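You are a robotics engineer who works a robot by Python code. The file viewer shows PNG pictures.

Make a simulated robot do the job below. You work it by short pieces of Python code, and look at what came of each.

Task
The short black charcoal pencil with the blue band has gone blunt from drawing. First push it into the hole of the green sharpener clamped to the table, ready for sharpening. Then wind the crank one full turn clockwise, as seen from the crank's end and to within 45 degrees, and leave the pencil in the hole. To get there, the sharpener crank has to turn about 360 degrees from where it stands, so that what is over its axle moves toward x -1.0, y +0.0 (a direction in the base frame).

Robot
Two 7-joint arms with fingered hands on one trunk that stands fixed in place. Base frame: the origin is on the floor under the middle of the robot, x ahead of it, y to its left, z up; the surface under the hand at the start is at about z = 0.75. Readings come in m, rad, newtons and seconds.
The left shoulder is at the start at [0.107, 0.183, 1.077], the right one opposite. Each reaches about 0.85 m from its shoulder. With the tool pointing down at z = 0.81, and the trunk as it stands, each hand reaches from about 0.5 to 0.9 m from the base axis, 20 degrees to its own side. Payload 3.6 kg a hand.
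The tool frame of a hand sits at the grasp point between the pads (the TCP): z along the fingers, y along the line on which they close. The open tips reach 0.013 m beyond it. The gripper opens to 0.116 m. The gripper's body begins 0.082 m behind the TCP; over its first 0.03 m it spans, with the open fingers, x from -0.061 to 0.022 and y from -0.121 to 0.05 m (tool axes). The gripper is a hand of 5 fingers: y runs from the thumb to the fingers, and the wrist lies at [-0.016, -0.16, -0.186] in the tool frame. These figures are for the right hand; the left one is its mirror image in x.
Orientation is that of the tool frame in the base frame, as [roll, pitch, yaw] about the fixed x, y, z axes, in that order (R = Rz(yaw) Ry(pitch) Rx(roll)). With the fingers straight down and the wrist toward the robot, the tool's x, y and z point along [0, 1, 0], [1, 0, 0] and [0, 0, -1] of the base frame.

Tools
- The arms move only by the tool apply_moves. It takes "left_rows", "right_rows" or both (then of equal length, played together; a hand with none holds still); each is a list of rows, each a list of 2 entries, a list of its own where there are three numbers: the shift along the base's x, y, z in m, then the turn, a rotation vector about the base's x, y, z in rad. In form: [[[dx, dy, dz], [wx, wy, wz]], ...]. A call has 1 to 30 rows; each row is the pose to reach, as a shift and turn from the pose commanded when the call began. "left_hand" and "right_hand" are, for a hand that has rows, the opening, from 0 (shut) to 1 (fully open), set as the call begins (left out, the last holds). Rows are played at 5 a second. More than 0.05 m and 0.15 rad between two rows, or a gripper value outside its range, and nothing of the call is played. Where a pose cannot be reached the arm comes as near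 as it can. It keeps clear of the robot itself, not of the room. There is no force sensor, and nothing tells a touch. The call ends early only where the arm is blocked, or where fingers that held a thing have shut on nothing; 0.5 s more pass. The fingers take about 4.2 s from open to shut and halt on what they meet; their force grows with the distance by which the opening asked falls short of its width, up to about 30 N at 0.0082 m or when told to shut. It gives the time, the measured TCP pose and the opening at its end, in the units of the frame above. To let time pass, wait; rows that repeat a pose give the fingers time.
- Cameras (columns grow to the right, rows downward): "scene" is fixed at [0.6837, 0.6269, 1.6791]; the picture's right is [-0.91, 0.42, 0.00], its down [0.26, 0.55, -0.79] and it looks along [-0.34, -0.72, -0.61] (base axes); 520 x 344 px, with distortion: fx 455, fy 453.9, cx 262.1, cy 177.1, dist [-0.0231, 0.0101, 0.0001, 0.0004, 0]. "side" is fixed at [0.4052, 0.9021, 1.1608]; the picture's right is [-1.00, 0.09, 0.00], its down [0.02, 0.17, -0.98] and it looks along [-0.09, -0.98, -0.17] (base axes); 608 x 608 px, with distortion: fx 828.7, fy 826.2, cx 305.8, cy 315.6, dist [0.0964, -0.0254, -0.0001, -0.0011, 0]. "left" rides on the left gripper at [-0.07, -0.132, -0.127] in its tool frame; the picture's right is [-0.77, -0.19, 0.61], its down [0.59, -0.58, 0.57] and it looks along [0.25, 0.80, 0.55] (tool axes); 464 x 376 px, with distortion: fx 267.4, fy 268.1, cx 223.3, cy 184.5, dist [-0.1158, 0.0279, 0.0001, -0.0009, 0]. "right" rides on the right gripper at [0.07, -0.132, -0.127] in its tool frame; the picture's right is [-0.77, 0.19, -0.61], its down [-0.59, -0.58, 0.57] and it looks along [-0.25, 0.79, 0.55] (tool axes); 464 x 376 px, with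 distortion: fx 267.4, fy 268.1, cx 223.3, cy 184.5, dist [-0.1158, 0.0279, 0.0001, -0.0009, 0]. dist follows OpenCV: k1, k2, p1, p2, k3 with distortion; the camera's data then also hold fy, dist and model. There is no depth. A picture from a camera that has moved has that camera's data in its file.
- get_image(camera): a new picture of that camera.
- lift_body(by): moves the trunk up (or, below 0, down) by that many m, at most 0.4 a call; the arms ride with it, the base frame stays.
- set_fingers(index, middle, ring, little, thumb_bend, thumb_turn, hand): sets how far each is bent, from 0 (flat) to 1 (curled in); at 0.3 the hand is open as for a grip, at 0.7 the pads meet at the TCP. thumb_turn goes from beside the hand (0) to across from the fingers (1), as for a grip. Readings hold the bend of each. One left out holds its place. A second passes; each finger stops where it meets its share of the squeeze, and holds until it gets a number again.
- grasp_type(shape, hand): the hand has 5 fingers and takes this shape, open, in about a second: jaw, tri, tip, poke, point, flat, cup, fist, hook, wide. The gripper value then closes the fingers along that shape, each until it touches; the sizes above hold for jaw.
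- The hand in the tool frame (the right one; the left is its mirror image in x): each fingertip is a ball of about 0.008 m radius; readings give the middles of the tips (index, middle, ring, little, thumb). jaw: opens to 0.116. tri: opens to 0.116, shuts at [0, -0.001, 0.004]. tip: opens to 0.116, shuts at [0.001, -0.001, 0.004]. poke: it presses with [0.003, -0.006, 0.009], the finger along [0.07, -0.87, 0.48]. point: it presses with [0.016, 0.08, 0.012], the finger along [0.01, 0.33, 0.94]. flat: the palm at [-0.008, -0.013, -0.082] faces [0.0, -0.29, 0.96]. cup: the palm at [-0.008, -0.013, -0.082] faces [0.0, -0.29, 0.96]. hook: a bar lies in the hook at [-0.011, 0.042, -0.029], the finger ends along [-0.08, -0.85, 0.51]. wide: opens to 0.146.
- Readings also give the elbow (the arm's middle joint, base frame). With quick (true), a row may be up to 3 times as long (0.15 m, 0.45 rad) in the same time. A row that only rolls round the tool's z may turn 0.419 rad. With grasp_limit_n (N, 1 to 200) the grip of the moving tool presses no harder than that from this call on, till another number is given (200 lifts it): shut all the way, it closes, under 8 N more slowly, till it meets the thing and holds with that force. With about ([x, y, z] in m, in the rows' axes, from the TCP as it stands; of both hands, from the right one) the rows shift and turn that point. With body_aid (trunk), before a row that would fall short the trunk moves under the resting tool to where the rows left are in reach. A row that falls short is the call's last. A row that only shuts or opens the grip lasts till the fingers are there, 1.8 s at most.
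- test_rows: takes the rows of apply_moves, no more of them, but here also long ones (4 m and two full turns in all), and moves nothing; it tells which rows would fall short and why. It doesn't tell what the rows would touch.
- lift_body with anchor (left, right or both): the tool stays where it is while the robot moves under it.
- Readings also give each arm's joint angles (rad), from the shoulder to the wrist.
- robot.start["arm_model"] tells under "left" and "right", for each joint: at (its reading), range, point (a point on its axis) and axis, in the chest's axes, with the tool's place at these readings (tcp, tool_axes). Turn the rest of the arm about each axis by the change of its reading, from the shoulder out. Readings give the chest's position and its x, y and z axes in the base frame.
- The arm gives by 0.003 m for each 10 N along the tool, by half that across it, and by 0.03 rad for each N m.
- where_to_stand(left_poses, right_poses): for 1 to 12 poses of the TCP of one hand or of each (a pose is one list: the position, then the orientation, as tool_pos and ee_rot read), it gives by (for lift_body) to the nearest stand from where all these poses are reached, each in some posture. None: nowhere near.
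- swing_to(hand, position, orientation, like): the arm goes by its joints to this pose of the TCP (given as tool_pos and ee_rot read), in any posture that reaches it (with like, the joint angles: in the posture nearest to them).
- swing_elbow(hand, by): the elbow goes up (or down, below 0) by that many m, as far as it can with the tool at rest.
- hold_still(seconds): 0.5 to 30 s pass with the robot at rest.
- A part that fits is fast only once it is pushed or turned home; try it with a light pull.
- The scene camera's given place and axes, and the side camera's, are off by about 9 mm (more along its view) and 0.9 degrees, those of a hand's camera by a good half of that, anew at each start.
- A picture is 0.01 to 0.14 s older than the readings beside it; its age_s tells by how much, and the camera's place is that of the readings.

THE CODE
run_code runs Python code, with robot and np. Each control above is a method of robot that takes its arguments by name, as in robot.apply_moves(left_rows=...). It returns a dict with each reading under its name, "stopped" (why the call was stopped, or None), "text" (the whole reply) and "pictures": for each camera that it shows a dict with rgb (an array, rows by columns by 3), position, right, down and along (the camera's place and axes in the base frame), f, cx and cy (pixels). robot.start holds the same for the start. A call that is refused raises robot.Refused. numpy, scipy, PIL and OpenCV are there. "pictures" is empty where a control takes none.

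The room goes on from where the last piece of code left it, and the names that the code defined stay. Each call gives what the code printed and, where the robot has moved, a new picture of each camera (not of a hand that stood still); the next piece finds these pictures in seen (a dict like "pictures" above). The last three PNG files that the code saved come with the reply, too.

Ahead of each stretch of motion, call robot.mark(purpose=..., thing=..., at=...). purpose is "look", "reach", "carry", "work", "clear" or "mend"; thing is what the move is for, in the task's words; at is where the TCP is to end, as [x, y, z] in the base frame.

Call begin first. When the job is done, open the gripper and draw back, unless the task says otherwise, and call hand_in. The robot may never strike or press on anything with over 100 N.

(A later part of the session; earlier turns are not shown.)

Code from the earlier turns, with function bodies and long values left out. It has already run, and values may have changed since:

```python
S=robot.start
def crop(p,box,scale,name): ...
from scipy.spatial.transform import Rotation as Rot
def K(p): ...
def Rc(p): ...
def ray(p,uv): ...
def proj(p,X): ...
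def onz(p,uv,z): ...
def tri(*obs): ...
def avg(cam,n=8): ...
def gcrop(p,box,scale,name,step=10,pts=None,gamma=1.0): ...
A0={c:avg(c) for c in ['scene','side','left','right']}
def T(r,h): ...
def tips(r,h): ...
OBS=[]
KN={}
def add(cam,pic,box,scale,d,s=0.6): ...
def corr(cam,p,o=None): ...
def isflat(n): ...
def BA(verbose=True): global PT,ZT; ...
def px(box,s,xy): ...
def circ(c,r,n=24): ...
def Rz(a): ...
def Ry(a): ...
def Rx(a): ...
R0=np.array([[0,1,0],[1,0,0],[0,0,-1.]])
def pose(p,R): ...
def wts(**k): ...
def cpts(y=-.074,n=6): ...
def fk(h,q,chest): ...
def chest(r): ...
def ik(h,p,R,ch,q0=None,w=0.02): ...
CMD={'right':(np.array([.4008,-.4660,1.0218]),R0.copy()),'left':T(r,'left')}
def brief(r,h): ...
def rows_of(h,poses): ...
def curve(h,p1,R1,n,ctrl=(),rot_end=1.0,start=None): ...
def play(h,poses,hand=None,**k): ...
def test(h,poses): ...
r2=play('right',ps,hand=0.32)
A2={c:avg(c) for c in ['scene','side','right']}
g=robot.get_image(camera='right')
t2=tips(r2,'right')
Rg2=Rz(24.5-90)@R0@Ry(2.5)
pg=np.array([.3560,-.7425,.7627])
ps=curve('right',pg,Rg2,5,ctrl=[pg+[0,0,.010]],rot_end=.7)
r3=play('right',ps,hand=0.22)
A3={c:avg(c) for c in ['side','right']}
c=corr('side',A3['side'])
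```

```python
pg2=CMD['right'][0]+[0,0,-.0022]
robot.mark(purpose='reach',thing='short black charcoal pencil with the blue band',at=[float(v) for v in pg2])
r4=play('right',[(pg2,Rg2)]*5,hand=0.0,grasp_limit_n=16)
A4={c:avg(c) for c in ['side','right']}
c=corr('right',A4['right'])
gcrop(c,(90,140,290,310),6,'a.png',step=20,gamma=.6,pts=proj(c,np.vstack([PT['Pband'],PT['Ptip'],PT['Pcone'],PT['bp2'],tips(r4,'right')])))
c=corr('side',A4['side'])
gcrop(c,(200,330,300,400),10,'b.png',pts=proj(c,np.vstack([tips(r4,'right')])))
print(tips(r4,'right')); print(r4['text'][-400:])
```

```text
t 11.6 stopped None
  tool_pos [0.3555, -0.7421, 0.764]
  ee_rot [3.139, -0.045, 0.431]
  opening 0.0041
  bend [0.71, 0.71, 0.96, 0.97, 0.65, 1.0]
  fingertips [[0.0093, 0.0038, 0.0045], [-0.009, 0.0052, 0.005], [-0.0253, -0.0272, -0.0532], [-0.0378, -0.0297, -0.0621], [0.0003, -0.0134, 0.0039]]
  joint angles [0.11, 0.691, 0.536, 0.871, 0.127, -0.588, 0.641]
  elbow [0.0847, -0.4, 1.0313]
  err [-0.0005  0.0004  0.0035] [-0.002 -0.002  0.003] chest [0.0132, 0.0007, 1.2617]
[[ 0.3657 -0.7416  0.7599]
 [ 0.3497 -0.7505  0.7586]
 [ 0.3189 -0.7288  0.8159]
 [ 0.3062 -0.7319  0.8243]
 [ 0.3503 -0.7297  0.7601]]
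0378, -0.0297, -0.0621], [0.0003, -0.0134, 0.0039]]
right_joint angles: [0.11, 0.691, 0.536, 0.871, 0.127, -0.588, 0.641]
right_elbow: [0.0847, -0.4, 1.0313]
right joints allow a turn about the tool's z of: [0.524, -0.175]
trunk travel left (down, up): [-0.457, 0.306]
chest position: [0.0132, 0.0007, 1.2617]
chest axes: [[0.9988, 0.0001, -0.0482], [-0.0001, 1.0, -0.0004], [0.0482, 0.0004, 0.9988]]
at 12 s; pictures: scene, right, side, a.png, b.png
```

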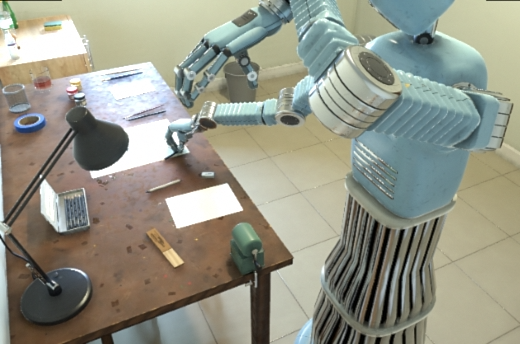

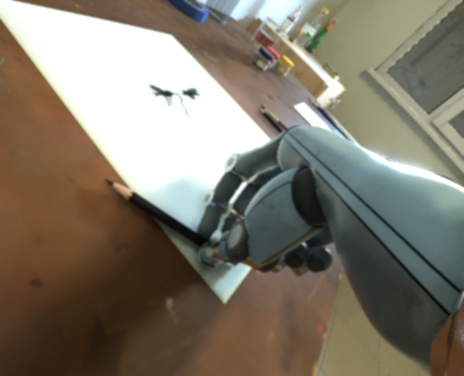

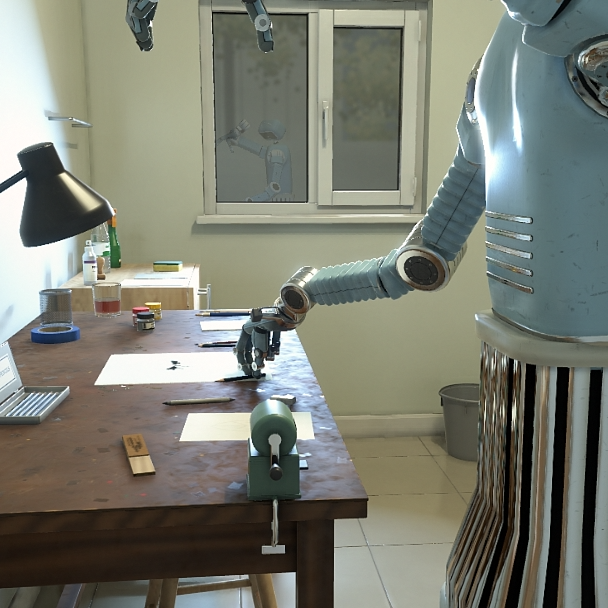

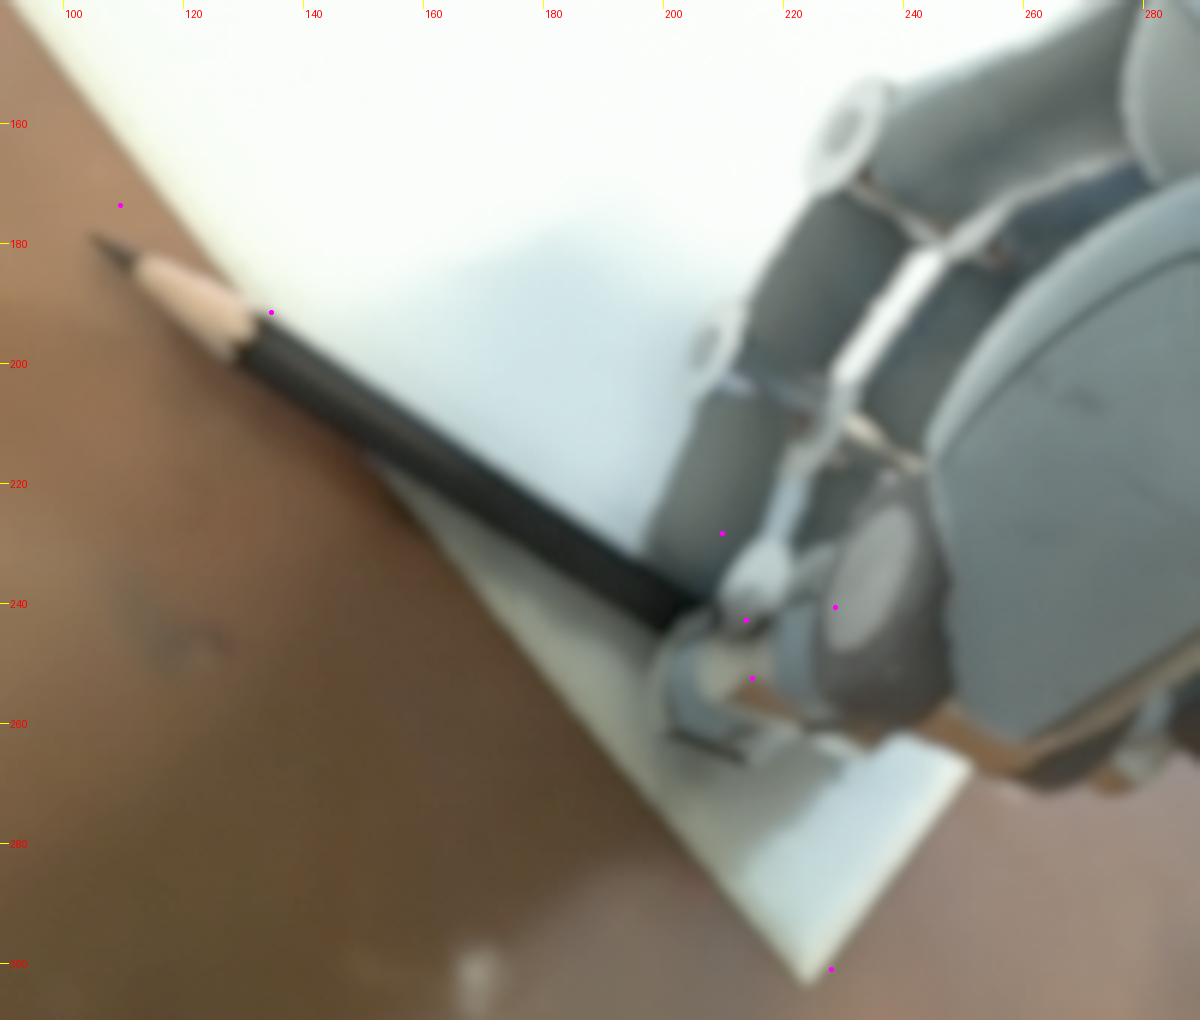

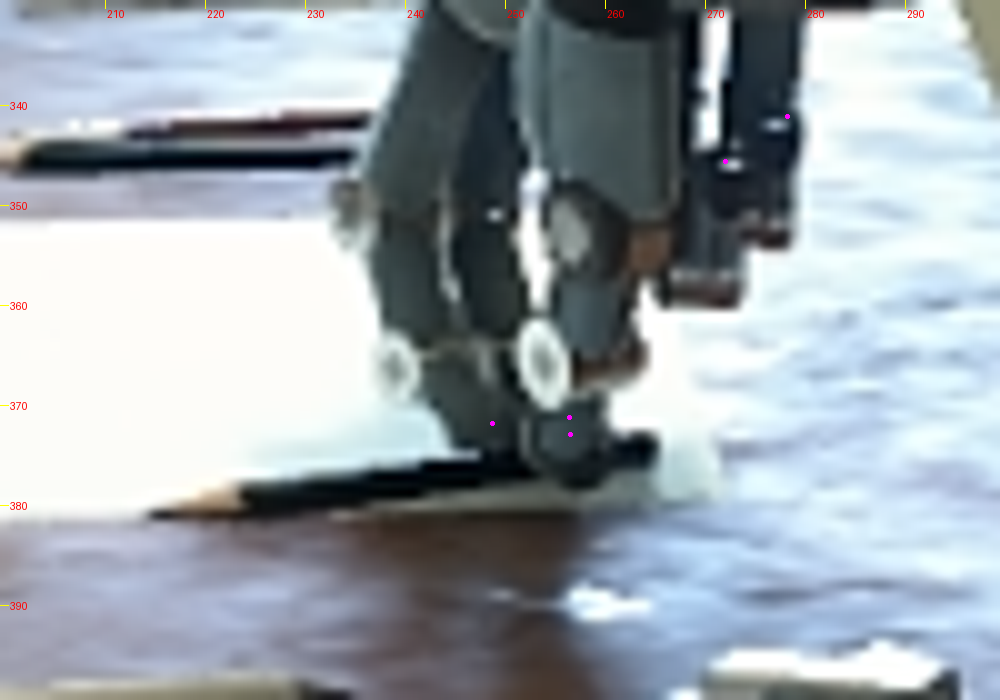

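```python
robot.mark(purpose='carry',thing='short black charcoal pencil with the blue band',at=[.35,-.29,.84])
r5=play('right',[(pg2+[0,0,z],Rg2) for z in (.004,.010,.018,.025)])
A5={c:avg(c) for c in ['side','right','scene']}
c=corr('right',A5['right'])
gcrop(c,(90,140,290,320),6,'a.png',step=20,gamma=.6,pts=proj(c,np.vstack([PT['bp2'],tips(r5,'right')])))
c=corr('side',A5['side'])
gcrop(c,(200,330,300,400),10,'b.png',pts=proj(c,np.vstack([tips(r5,'right')])))
print(tips(r5,'right'))
```

```text
t 12.9 stopped None
  tool_pos [0.3546, -0.7419, 0.7847]
  ee_rot [-3.14, -0.042, 0.428]
  opening 0.0034
  bend [0.71, 0.71, 0.99, 1.0, 0.65, 1.0]
  fingertips [[0.0087, 0.0023, 0.0045], [-0.0094, 0.0047, 0.0047], [-0.025, -0.0257, -0.0589], [-0.0368, -0.0273, -0.0669], [-0.0006, -0.0124, 0.0041]]
  joint angles [0.066, 0.691, 0.552, 0.995, 0.143, -0.681, 0.644]
  elbow [0.0689, -0.4031, 1.0296]
  err [-0.0014  0.0006 -0.0008] [0.001 0.002 0.   ] chest [0.0141, -0.0011, 1.2622]
[[ 0.3636 -0.7403  0.7806]
 [ 0.3482 -0.75    0.7796]
 [ 0.319  -0.73    0.8425]
 [ 0.3073 -0.7336  0.85  ]
 [ 0.3491 -0.7308  0.7806]]
at 13 s; pictures: scene, right, side, a.png, b.png
```

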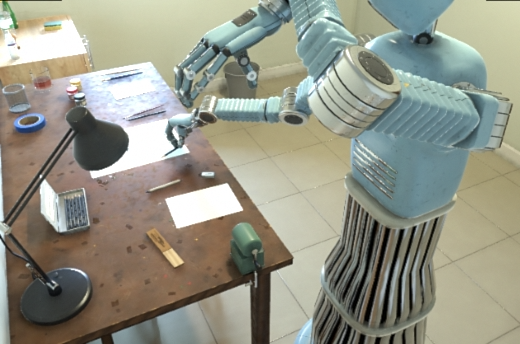

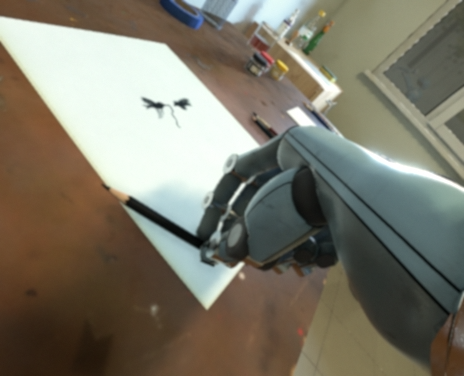

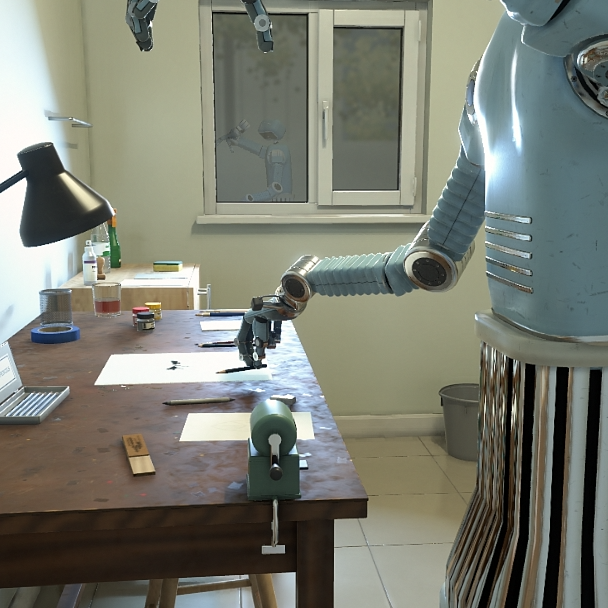

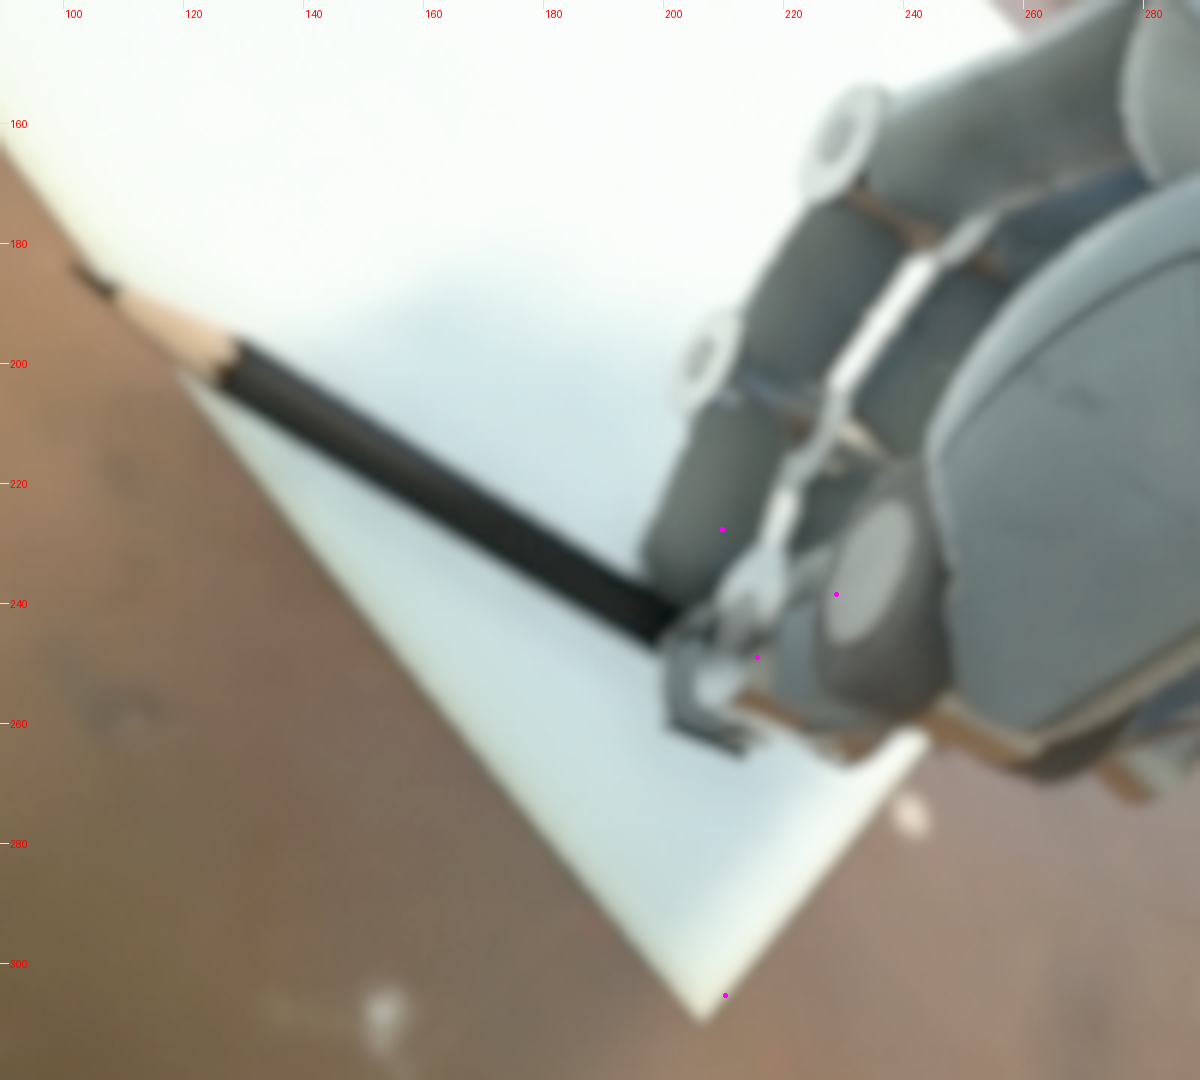

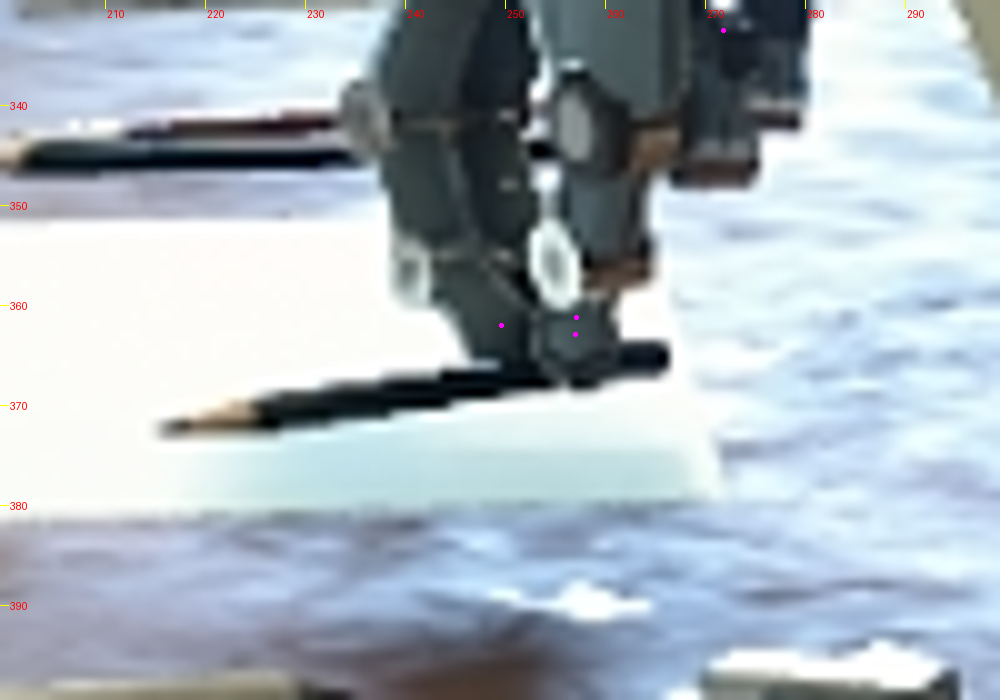

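```python
cr=corr('right',A5['right']);cs=corr('side',A5['side']);cc=corr('scene',A5['scene'])
p,R=T(r5,'right')
for n,a,b in [('tip',(66,260),(155,431)),('cone',(229,363),(257,413))]:
    X,e=tri((cr,px((90,140),6,a)),(cs,px((200,330),10,b))); print(n,X,e,R.T@(X-p))
B=avg('right')
def pencil_line(pic,u0=135,u1=190,guess=((128,200),(198,243))):
    g=pic['rgb'].astype(float).mean(2); out=[]
    for uu in range(u0,u1,2):
        v=guess[0][1]+(uu-guess[0][0])*(guess[1][1]-guess[0][1])/(guess[1][0]-guess[0][0]); v0=int(round(v))-12
        col=g[v0:v0+25,uu]; lo=np.sort(col)[5]; k=int(np.argmin(np.convolve(col,np.ones(9),'valid')))+4
        ta=(lo+col[:3].mean())/2; tb=(lo+col[-3:].mean())/2
        i=k
        while i>0 and col[i]<ta: i-=1
        j=k
        while j<24 and col[j]<tb: j+=1
        a=i+(col[i]-ta)/(col[i]-col[i+1]+1e-9); b=j-(col[j]-tb)/(col[j]-col[j-1]+1e-9)
        out.append((uu,v0+a,v0+b))
    return np.array(out)
for pic in (A3['right'],A4['right'],A5['right'],B):
    o=pencil_line(pic,guess=((128,200),(198,243)) if pic is not A3['right'] else ((134,190),(205,239)),u0=160 if pic is A3['right'] or pic is A4['right'] else 135); print(np.polyval(np.polyfit(o[:,0],o[:,1],1),[140,190]),np.polyval(np.polyfit(o[:,0],o[:,2],1),[140,190]))
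gcrop(B,(175,205,245,280),14,'a.png',gamma=.5)
gcrop(cc,(150,115,205,165),16,'b.png',gamma=.8)
gcrop(cs,(235,345,275,378),24,'c.png',gamma=.5)
```

```text
tip [ 0.4324 -0.6944  0.7715] [array([-0.1, -0.3]), array([0.1, 0. ])] [ 0.0898 -0.0109  0.017 ]
cone [ 0.4127 -0.7028  0.7727] [array([-0., -0.]), array([0., 0.])] [ 0.0685 -0.0114  0.015 ]
[188.6755 222.4921] [201.9628 234.5556]
[197.1739 228.8598] [204.664  244.7386]
[201.6777 232.6768] [214.3402 244.1426]
[201.6823 232.6761] [214.3403 244.1478]
at 13 s; pictures: a.png, b.png, c.png
```

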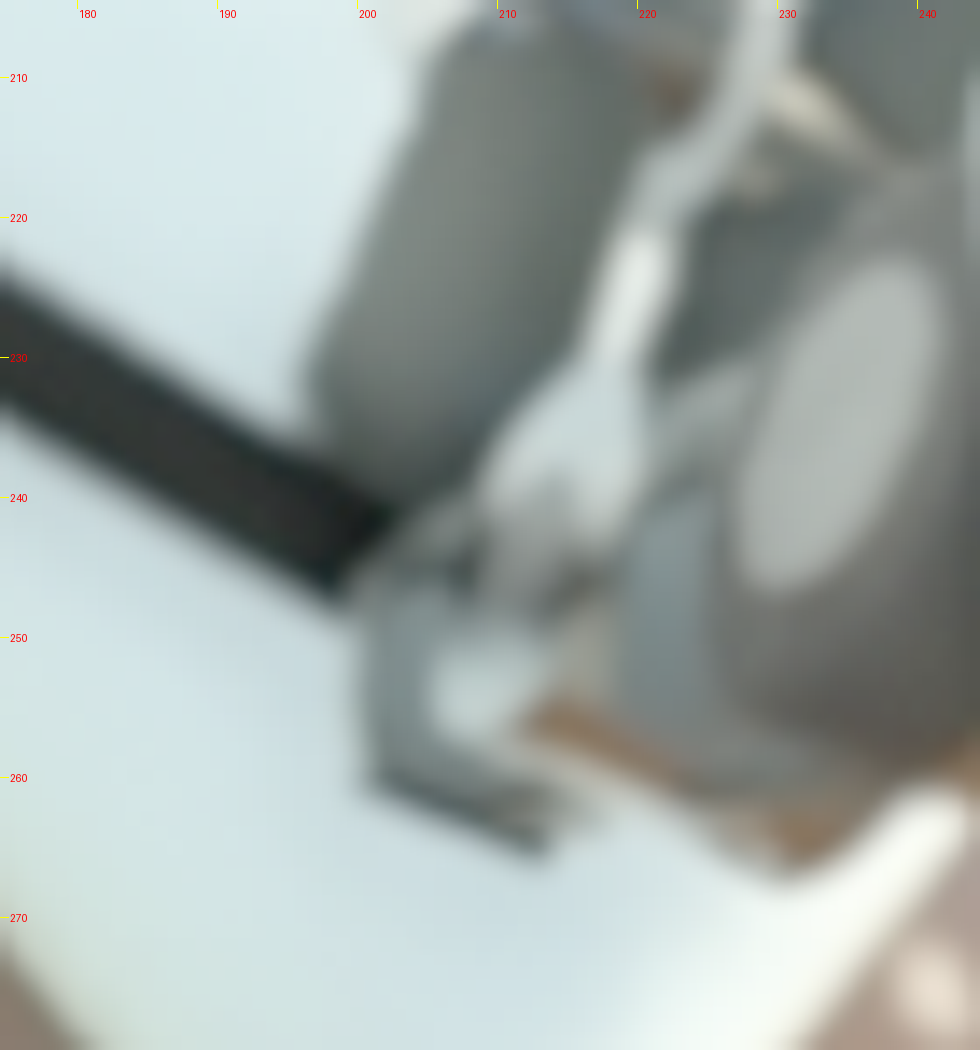

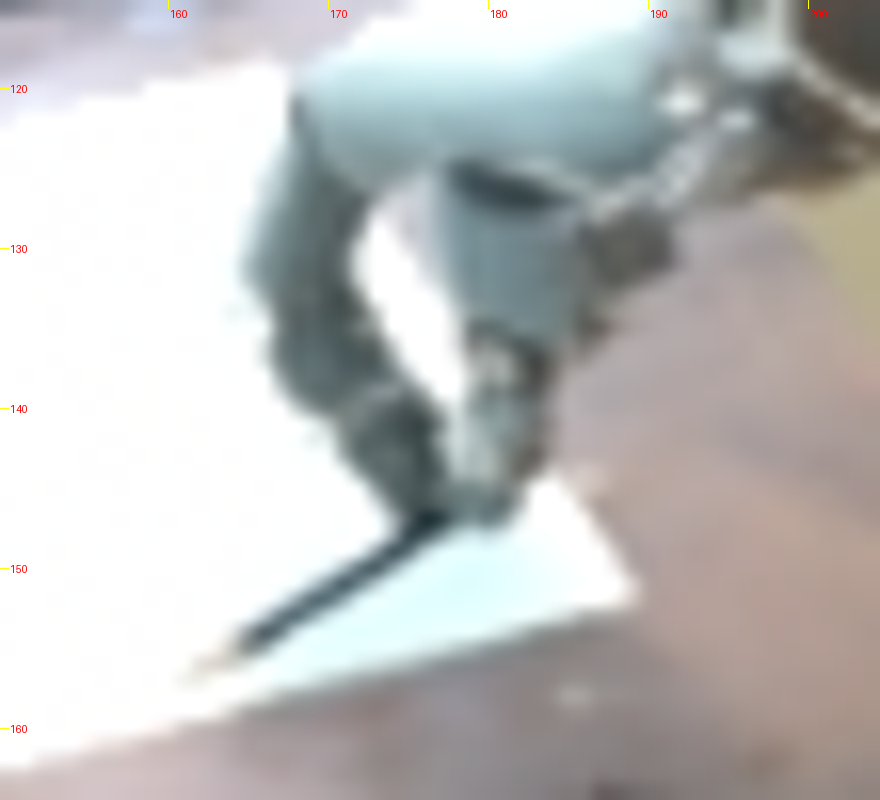

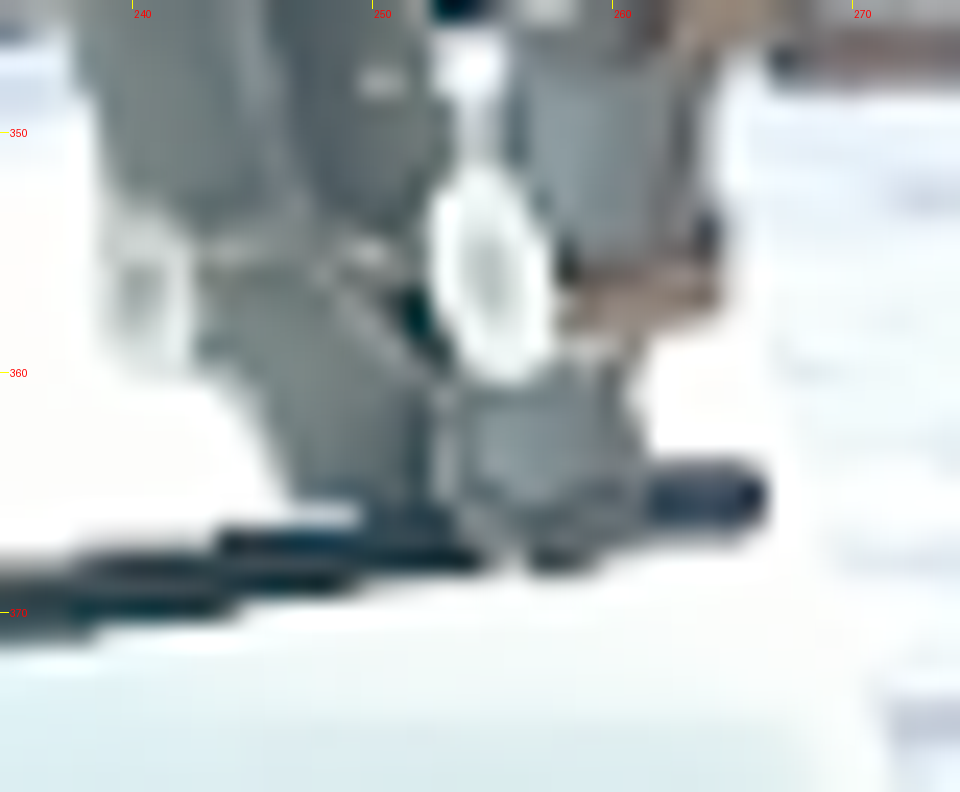

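```python
import time
for i in range(3):
    time.sleep(3.0)
    B=avg('right',4)
    o=pencil_line(B); print(np.polyval(np.polyfit(o[:,0],o[:,1],1),[140,190]),np.polyval(np.polyfit(o[:,0],o[:,2],1),[140,190]),B['position'])
gcrop(B,(90,140,290,320),4,'a.png',step=20,gamma=.6)
```

```text
[201.6809 232.6732] [214.3354 244.1467] [ 0.3583 -0.5938  0.9142]
[201.6808 232.6768] [214.3339 244.1498] [ 0.3583 -0.5938  0.9142]
[201.6795 232.674 ] [214.3397 244.1432] [ 0.3583 -0.5938  0.9142]
at 13 s; pictures: a.png
```

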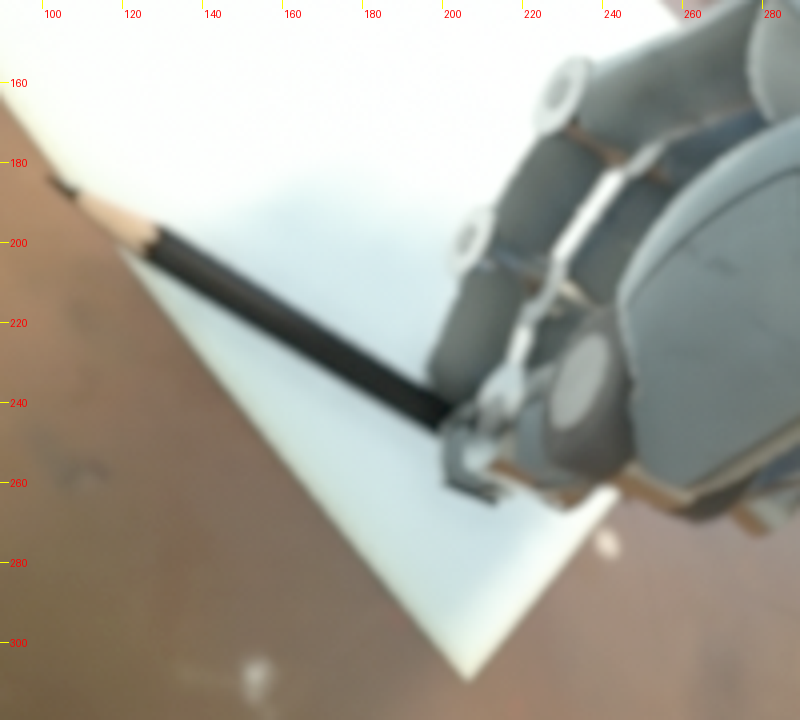

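```python
r6=robot.hold_still(seconds=2); brief(r6,'right')
B=avg('right',4)
o=pencil_line(B); print(np.polyval(np.polyfit(o[:,0],o[:,1],1),[140,190]),np.polyval(np.polyfit(o[:,0],o[:,2],1),[140,190]),B['position'])
gcrop(B,(90,140,290,320),4,'a.png',step=20,gamma=.6)
```

```text
t 14.9 stopped None
  tool_pos [0.3545, -0.7418, 0.7844]
  ee_rot [3.141, -0.042, 0.432]
  opening 0.0025
  bend [0.72, 0.71, 1.0, 1.0, 0.65, 1.0]
  fingertips [[0.0086, 0.0027, 0.0037], [-0.0094, 0.0047, 0.0047], [-0.0258, -0.0255, -0.065], [-0.0381, -0.0278, -0.0705], [0.0002, -0.0118, 0.0016]]
  joint angles [0.066, 0.693, 0.55, 0.993, 0.143, -0.681, 0.642]
  elbow [0.0689, -0.4031, 1.0296]
  err [-0.0015  0.0007 -0.0011] [-0.001  0.001  0.004] chest [0.0141, -0.0011, 1.2623]
[199.8689 232.2761] [212.9311 244.0141] [ 0.3582 -0.5937  0.914 ]
at 15 s; pictures: scene, side, a.png
```

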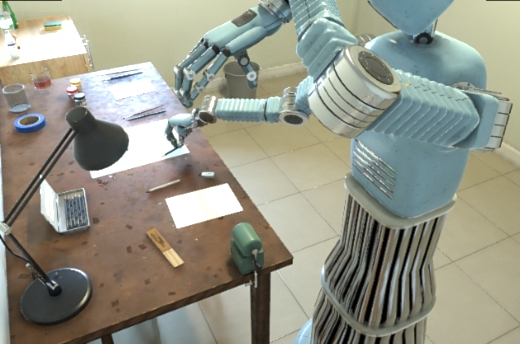

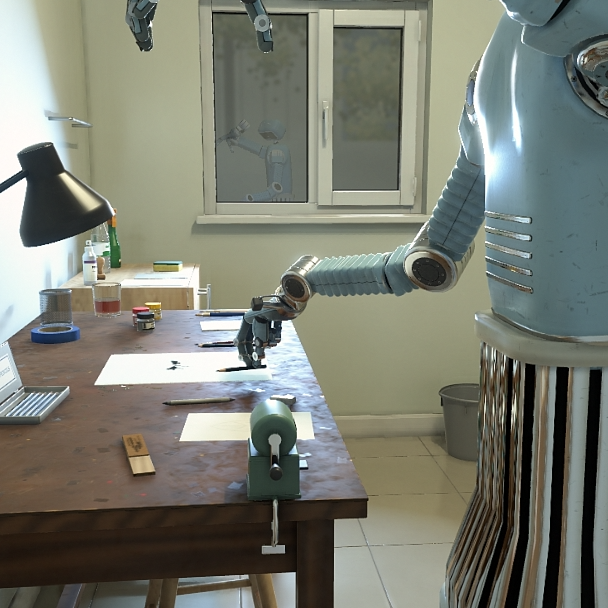

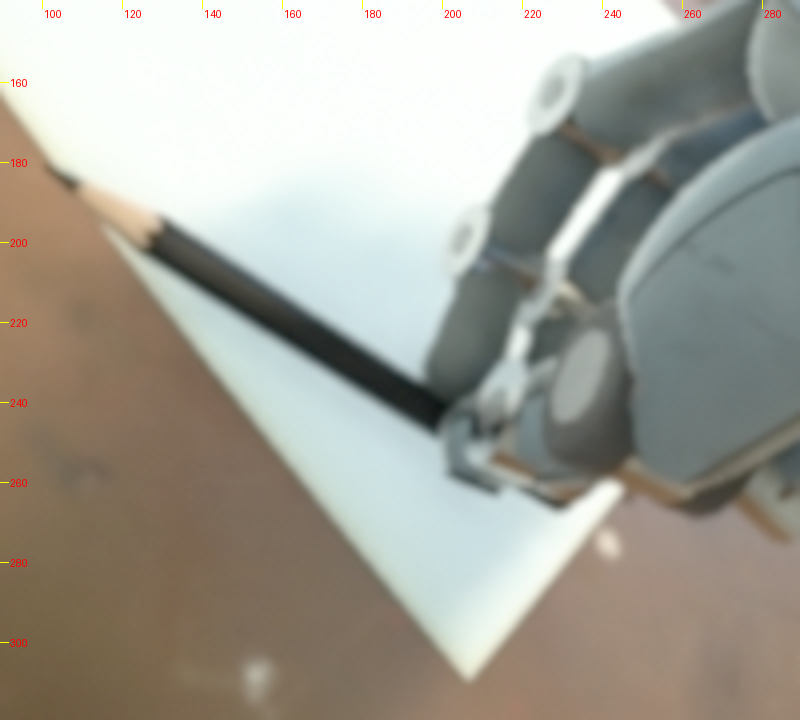

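```python
r6=robot.hold_still(seconds=1.5); brief(r6,'right')
B2=avg('right',4)
o=pencil_line(B2); print(np.polyval(np.polyfit(o[:,0],o[:,1],1),[140,190]),np.polyval(np.polyfit(o[:,0],o[:,2],1),[140,190]),B2['position'])
A6={'right':B2,'side':avg('side'),'scene':avg('scene')}
gcrop(B2,(90,140,290,320),6,'a.png',step=20,gamma=.6)
gcrop(A6['side'],(200,330,300,400),10,'b.png',gamma=.6)
d=np.abs(B2['rgb'].astype(int)-B['rgb'].astype(int)).mean(2)
print(d[235:270,195:245].mean(),np.abs(A5['right']['rgb'].astype(int)-B['rgb'].astype(int)).mean(2)[235:270,195:245].mean())
```

```text
t 16.4 stopped None
  tool_pos [0.3545, -0.7418, 0.7844]
  ee_rot [3.141, -0.042, 0.432]
  opening 0.0025
  bend [0.72, 0.71, 1.0, 1.0, 0.65, 1.0]
  fingertips [[0.0086, 0.0027, 0.0037], [-0.0094, 0.0047, 0.0047], [-0.0258, -0.0255, -0.065], [-0.0381, -0.0278, -0.0705], [0.0002, -0.0118, 0.0016]]
  joint angles [0.066, 0.693, 0.55, 0.993, 0.143, -0.681, 0.642]
  elbow [0.0689, -0.4031, 1.0296]
  err [-0.0015  0.0007 -0.0011] [-0.001  0.001  0.004] chest [0.0141, -0.0011, 1.2623]
[200.0951 232.2853] [213.1027 244.0423] [ 0.3582 -0.5938  0.914 ]
1.0259047619047619 15.075047619047616
at 16 s; pictures: scene, side, a.png, b.png
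```

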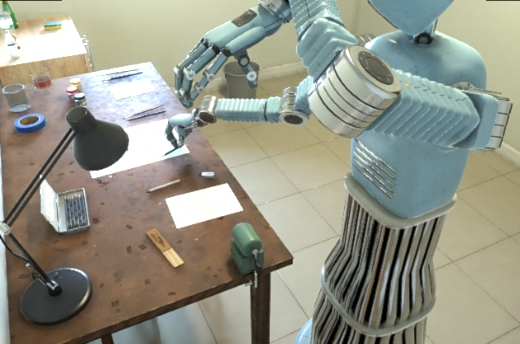

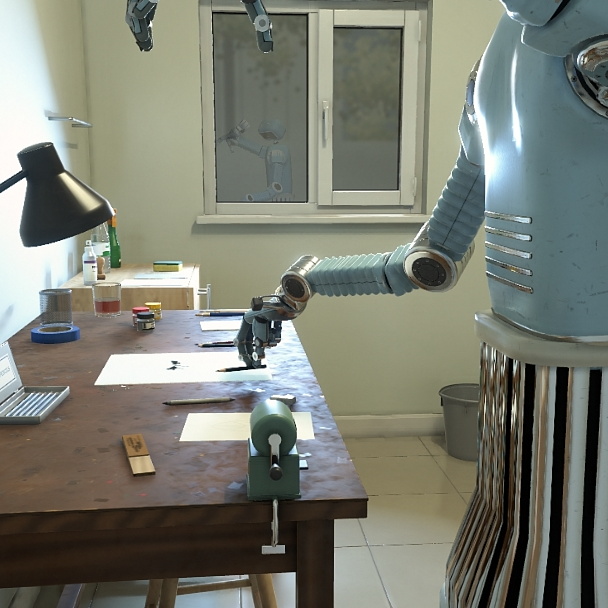

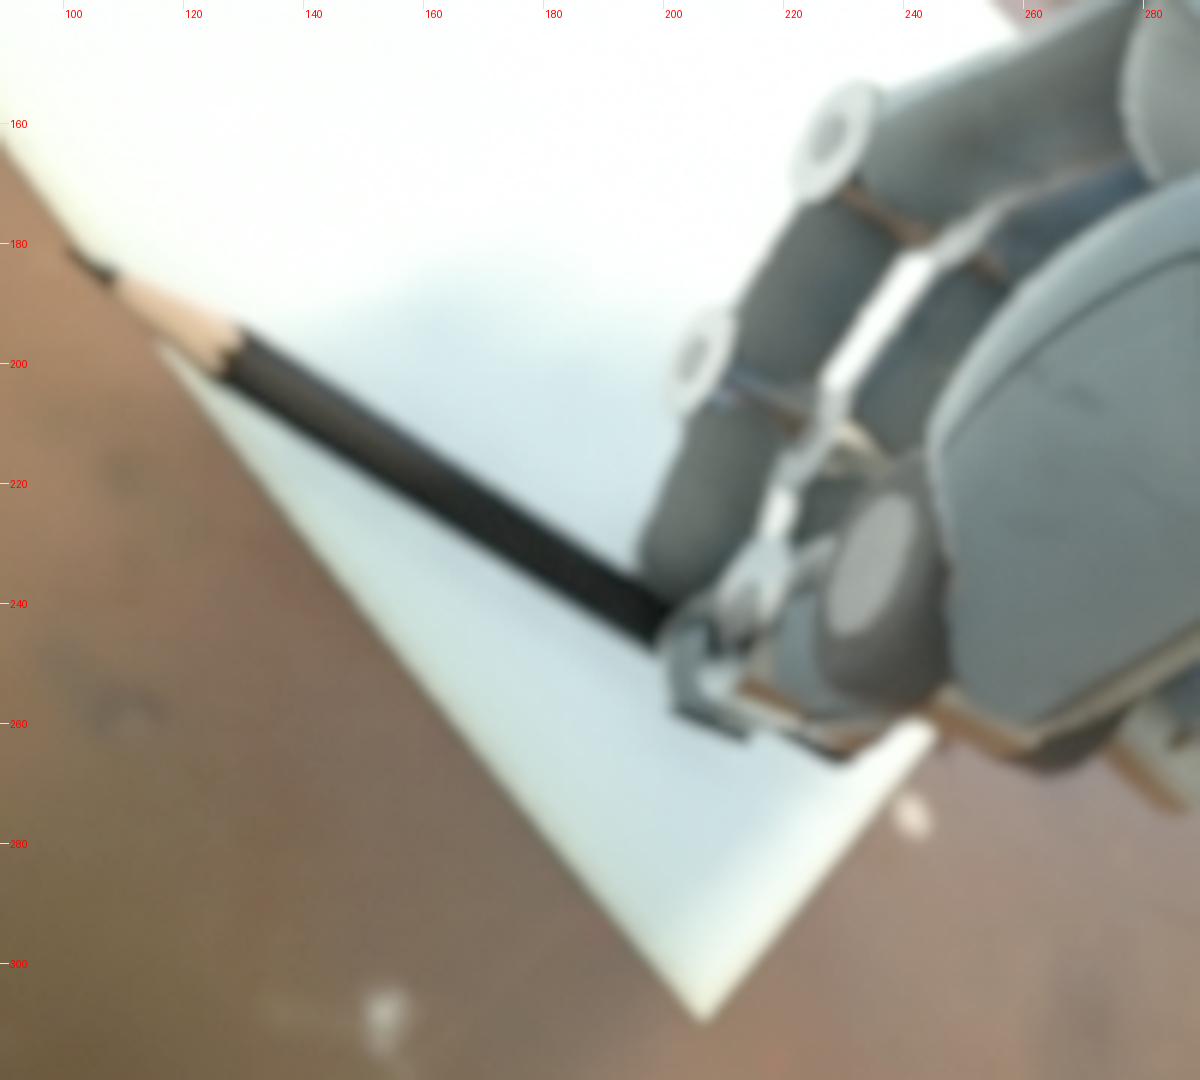

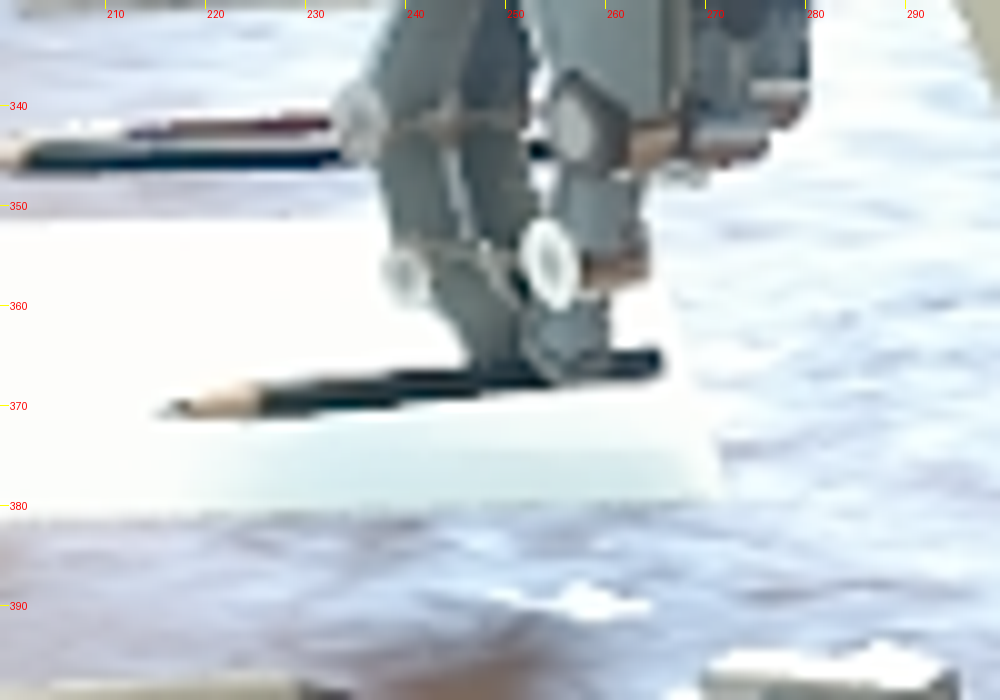

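```python
cr=corr('right',A6['right']);cs=corr('side',A6['side'])
p,R=T(r6,'right'); L={}
for n,a,b in [('tip',(62,246),(156,412)),('cone',(233,352),(258,401))]:
    X,e=tri((cr,px((90,140),6,a)),(cs,px((200,330),10,b))); L[n]=R.T@(X-p); print(n,X,e,L[n])
def plane(c,uv1,uv2):
    o,d1=ray(c,uv1);_,d2=ray(c,uv2);n=np.cross(d1,d2);return o,n/np.linalg.norm(n)
def hit(c,uv,pl):
    o,d=ray(c,uv); return o+d*((pl[0]-o)@pl[1])/(d@pl[1])
pl=plane(cr,(140,206.6),(190,238.16))
E=hit(cs,px((200,330),10,(662,362)),pl); L['end']=R.T@(E-p); print(L['end'],np.linalg.norm(L['end']-L['tip']))
ax=(L['tip']-L['end']);ax/=np.linalg.norm(ax);print(ax)
def align(a,b):
    v=np.cross(a,b);s=np.linalg.norm(v); return Rot.from_rotvec(v/s*np.arctan2(s,a@b)).as_matrix()
ey=np.array([0,1.,0])
Ri=Ry(8)@align(R0@ax,ey)@R0
p1=np.array([.3505,-.237,.854])-Ri@L['tip']; print(p1)
CMD['right']=(p,CMD['right'][1])
ps=curve('right',p1,Ri,17,ctrl=[p+[0,.02,.08],p1+[0,-.15,.02]],rot_end=.85)
test('right',ps+[(np.array([.3505,y,.8314])-Ri@L['tip'],Ri) for y in(-.2,-.16,-.12)])
print(ik('right',np.array([.3505,-.13,.8314])-Ri@L['tip'],Ri,chest(r6)))
```

```text
tip [ 0.4319 -0.692   0.7757] [array([-0.1, -0.7]), array([0.2, 0.1])] [ 0.0907 -0.0129  0.0125]
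cone [ 0.4124 -0.7019  0.7753] [array([-0. , -0.1]), array([0., 0.])] [ 0.0689 -0.012   0.012 ]
[-0.0223 -0.0084  0.012 ] 0.1130486497012296
[ 0.9992 -0.0398  0.0039]
[ 0.3614 -0.3282  0.8647]
every row is in reach
right fingertips at the last pose, as now bent (base frame): [[0.363, -0.202, 0.836], [0.365, -0.22, 0.835], [0.345, -0.236, 0.908], [0.343, -0.248, 0.915], [0.351, -0.21, 0.84]]
(array([-0.1271,  0.877 , -0.4653,  2.3251,  0.1104, -1.1849,  0.9208]), np.float64(1.710107203357414e-05), np.float64(0.18814844691754562), array([ 0.0128, -0.425 ,  1.0517]))
at 16 s; pictures: scene, side
```

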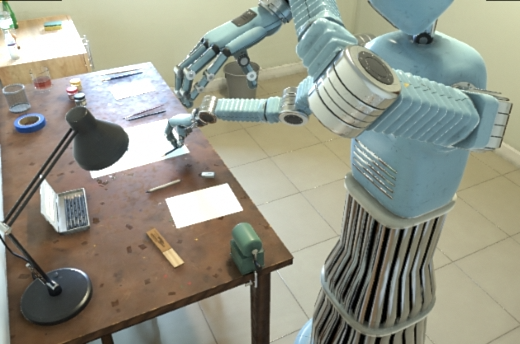

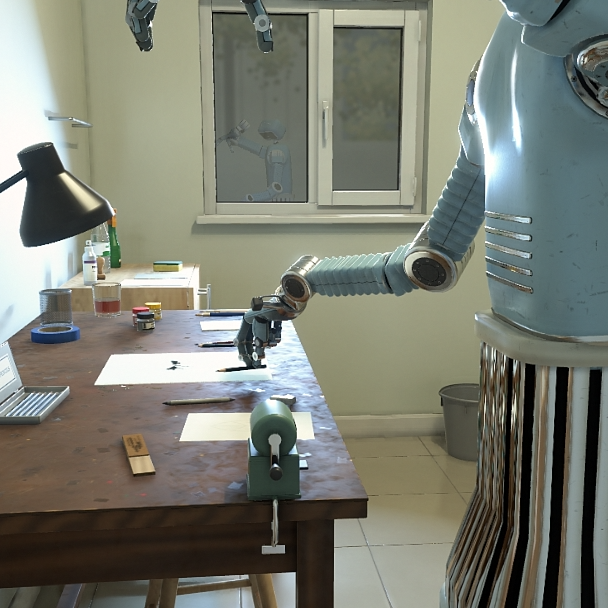

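```python
robot.mark(purpose='carry',thing='short black charcoal pencil with the blue band',at=[float(v) for v in p1])
r7=play('right',ps)
A7={c:avg(c) for c in ['side','right','scene','left']}
p,R=T(r7,'right'); W=np.array([p+R@L[n] for n in('tip','cone','end')]);print(W)
mod=np.vstack([circ([.3505,-.181,.8314],.029),[[.3505,-.187,.8314]],W])
c=corr('right',A7['right']); gcrop(c,(0,90,230,280),5,'a.png',step=20,gamma=.7,pts=proj(c,mod))
c=corr('side',A7['side']); gcrop(c,(235,355,305,445),11,'b.png',gamma=.6,pts=proj(c,mod))
c=corr('scene',A7['scene']); gcrop(c,(195,165,275,255),11,'c.png',gamma=.8,pts=proj(c,mod))
```

```text
t 20.9 stopped None
  tool_pos [0.3624, -0.3267, 0.8611]
  ee_rot [-3.001, -0.006, 1.534]
  opening 0.0013
  bend [0.72, 0.71, 1.0, 1.0, 0.65, 1.0]
  fingertips [[0.0093, 0.0008, 0.0041], [-0.0073, 0.0029, 0.0049], [-0.0258, -0.0255, -0.065], [-0.0376, -0.0276, -0.0725], [0.0006, -0.0119, 0.0022]]
  joint angles [-0.347, 0.696, 0.099, 2.238, 0.511, -1.094, 0.325]
  elbow [-0.0535, -0.3904, 1.0367]
  err [ 0.001   0.0015 -0.0036] [0.008 0.001 0.003] chest [0.0141, -0.0009, 1.2623]
[[ 0.3512 -0.2355  0.8511]
 [ 0.3514 -0.2573  0.8513]
 [ 0.3516 -0.3485  0.8502]]
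at 21 s; pictures: scene, right, side, a.png, b.png, c.png
```

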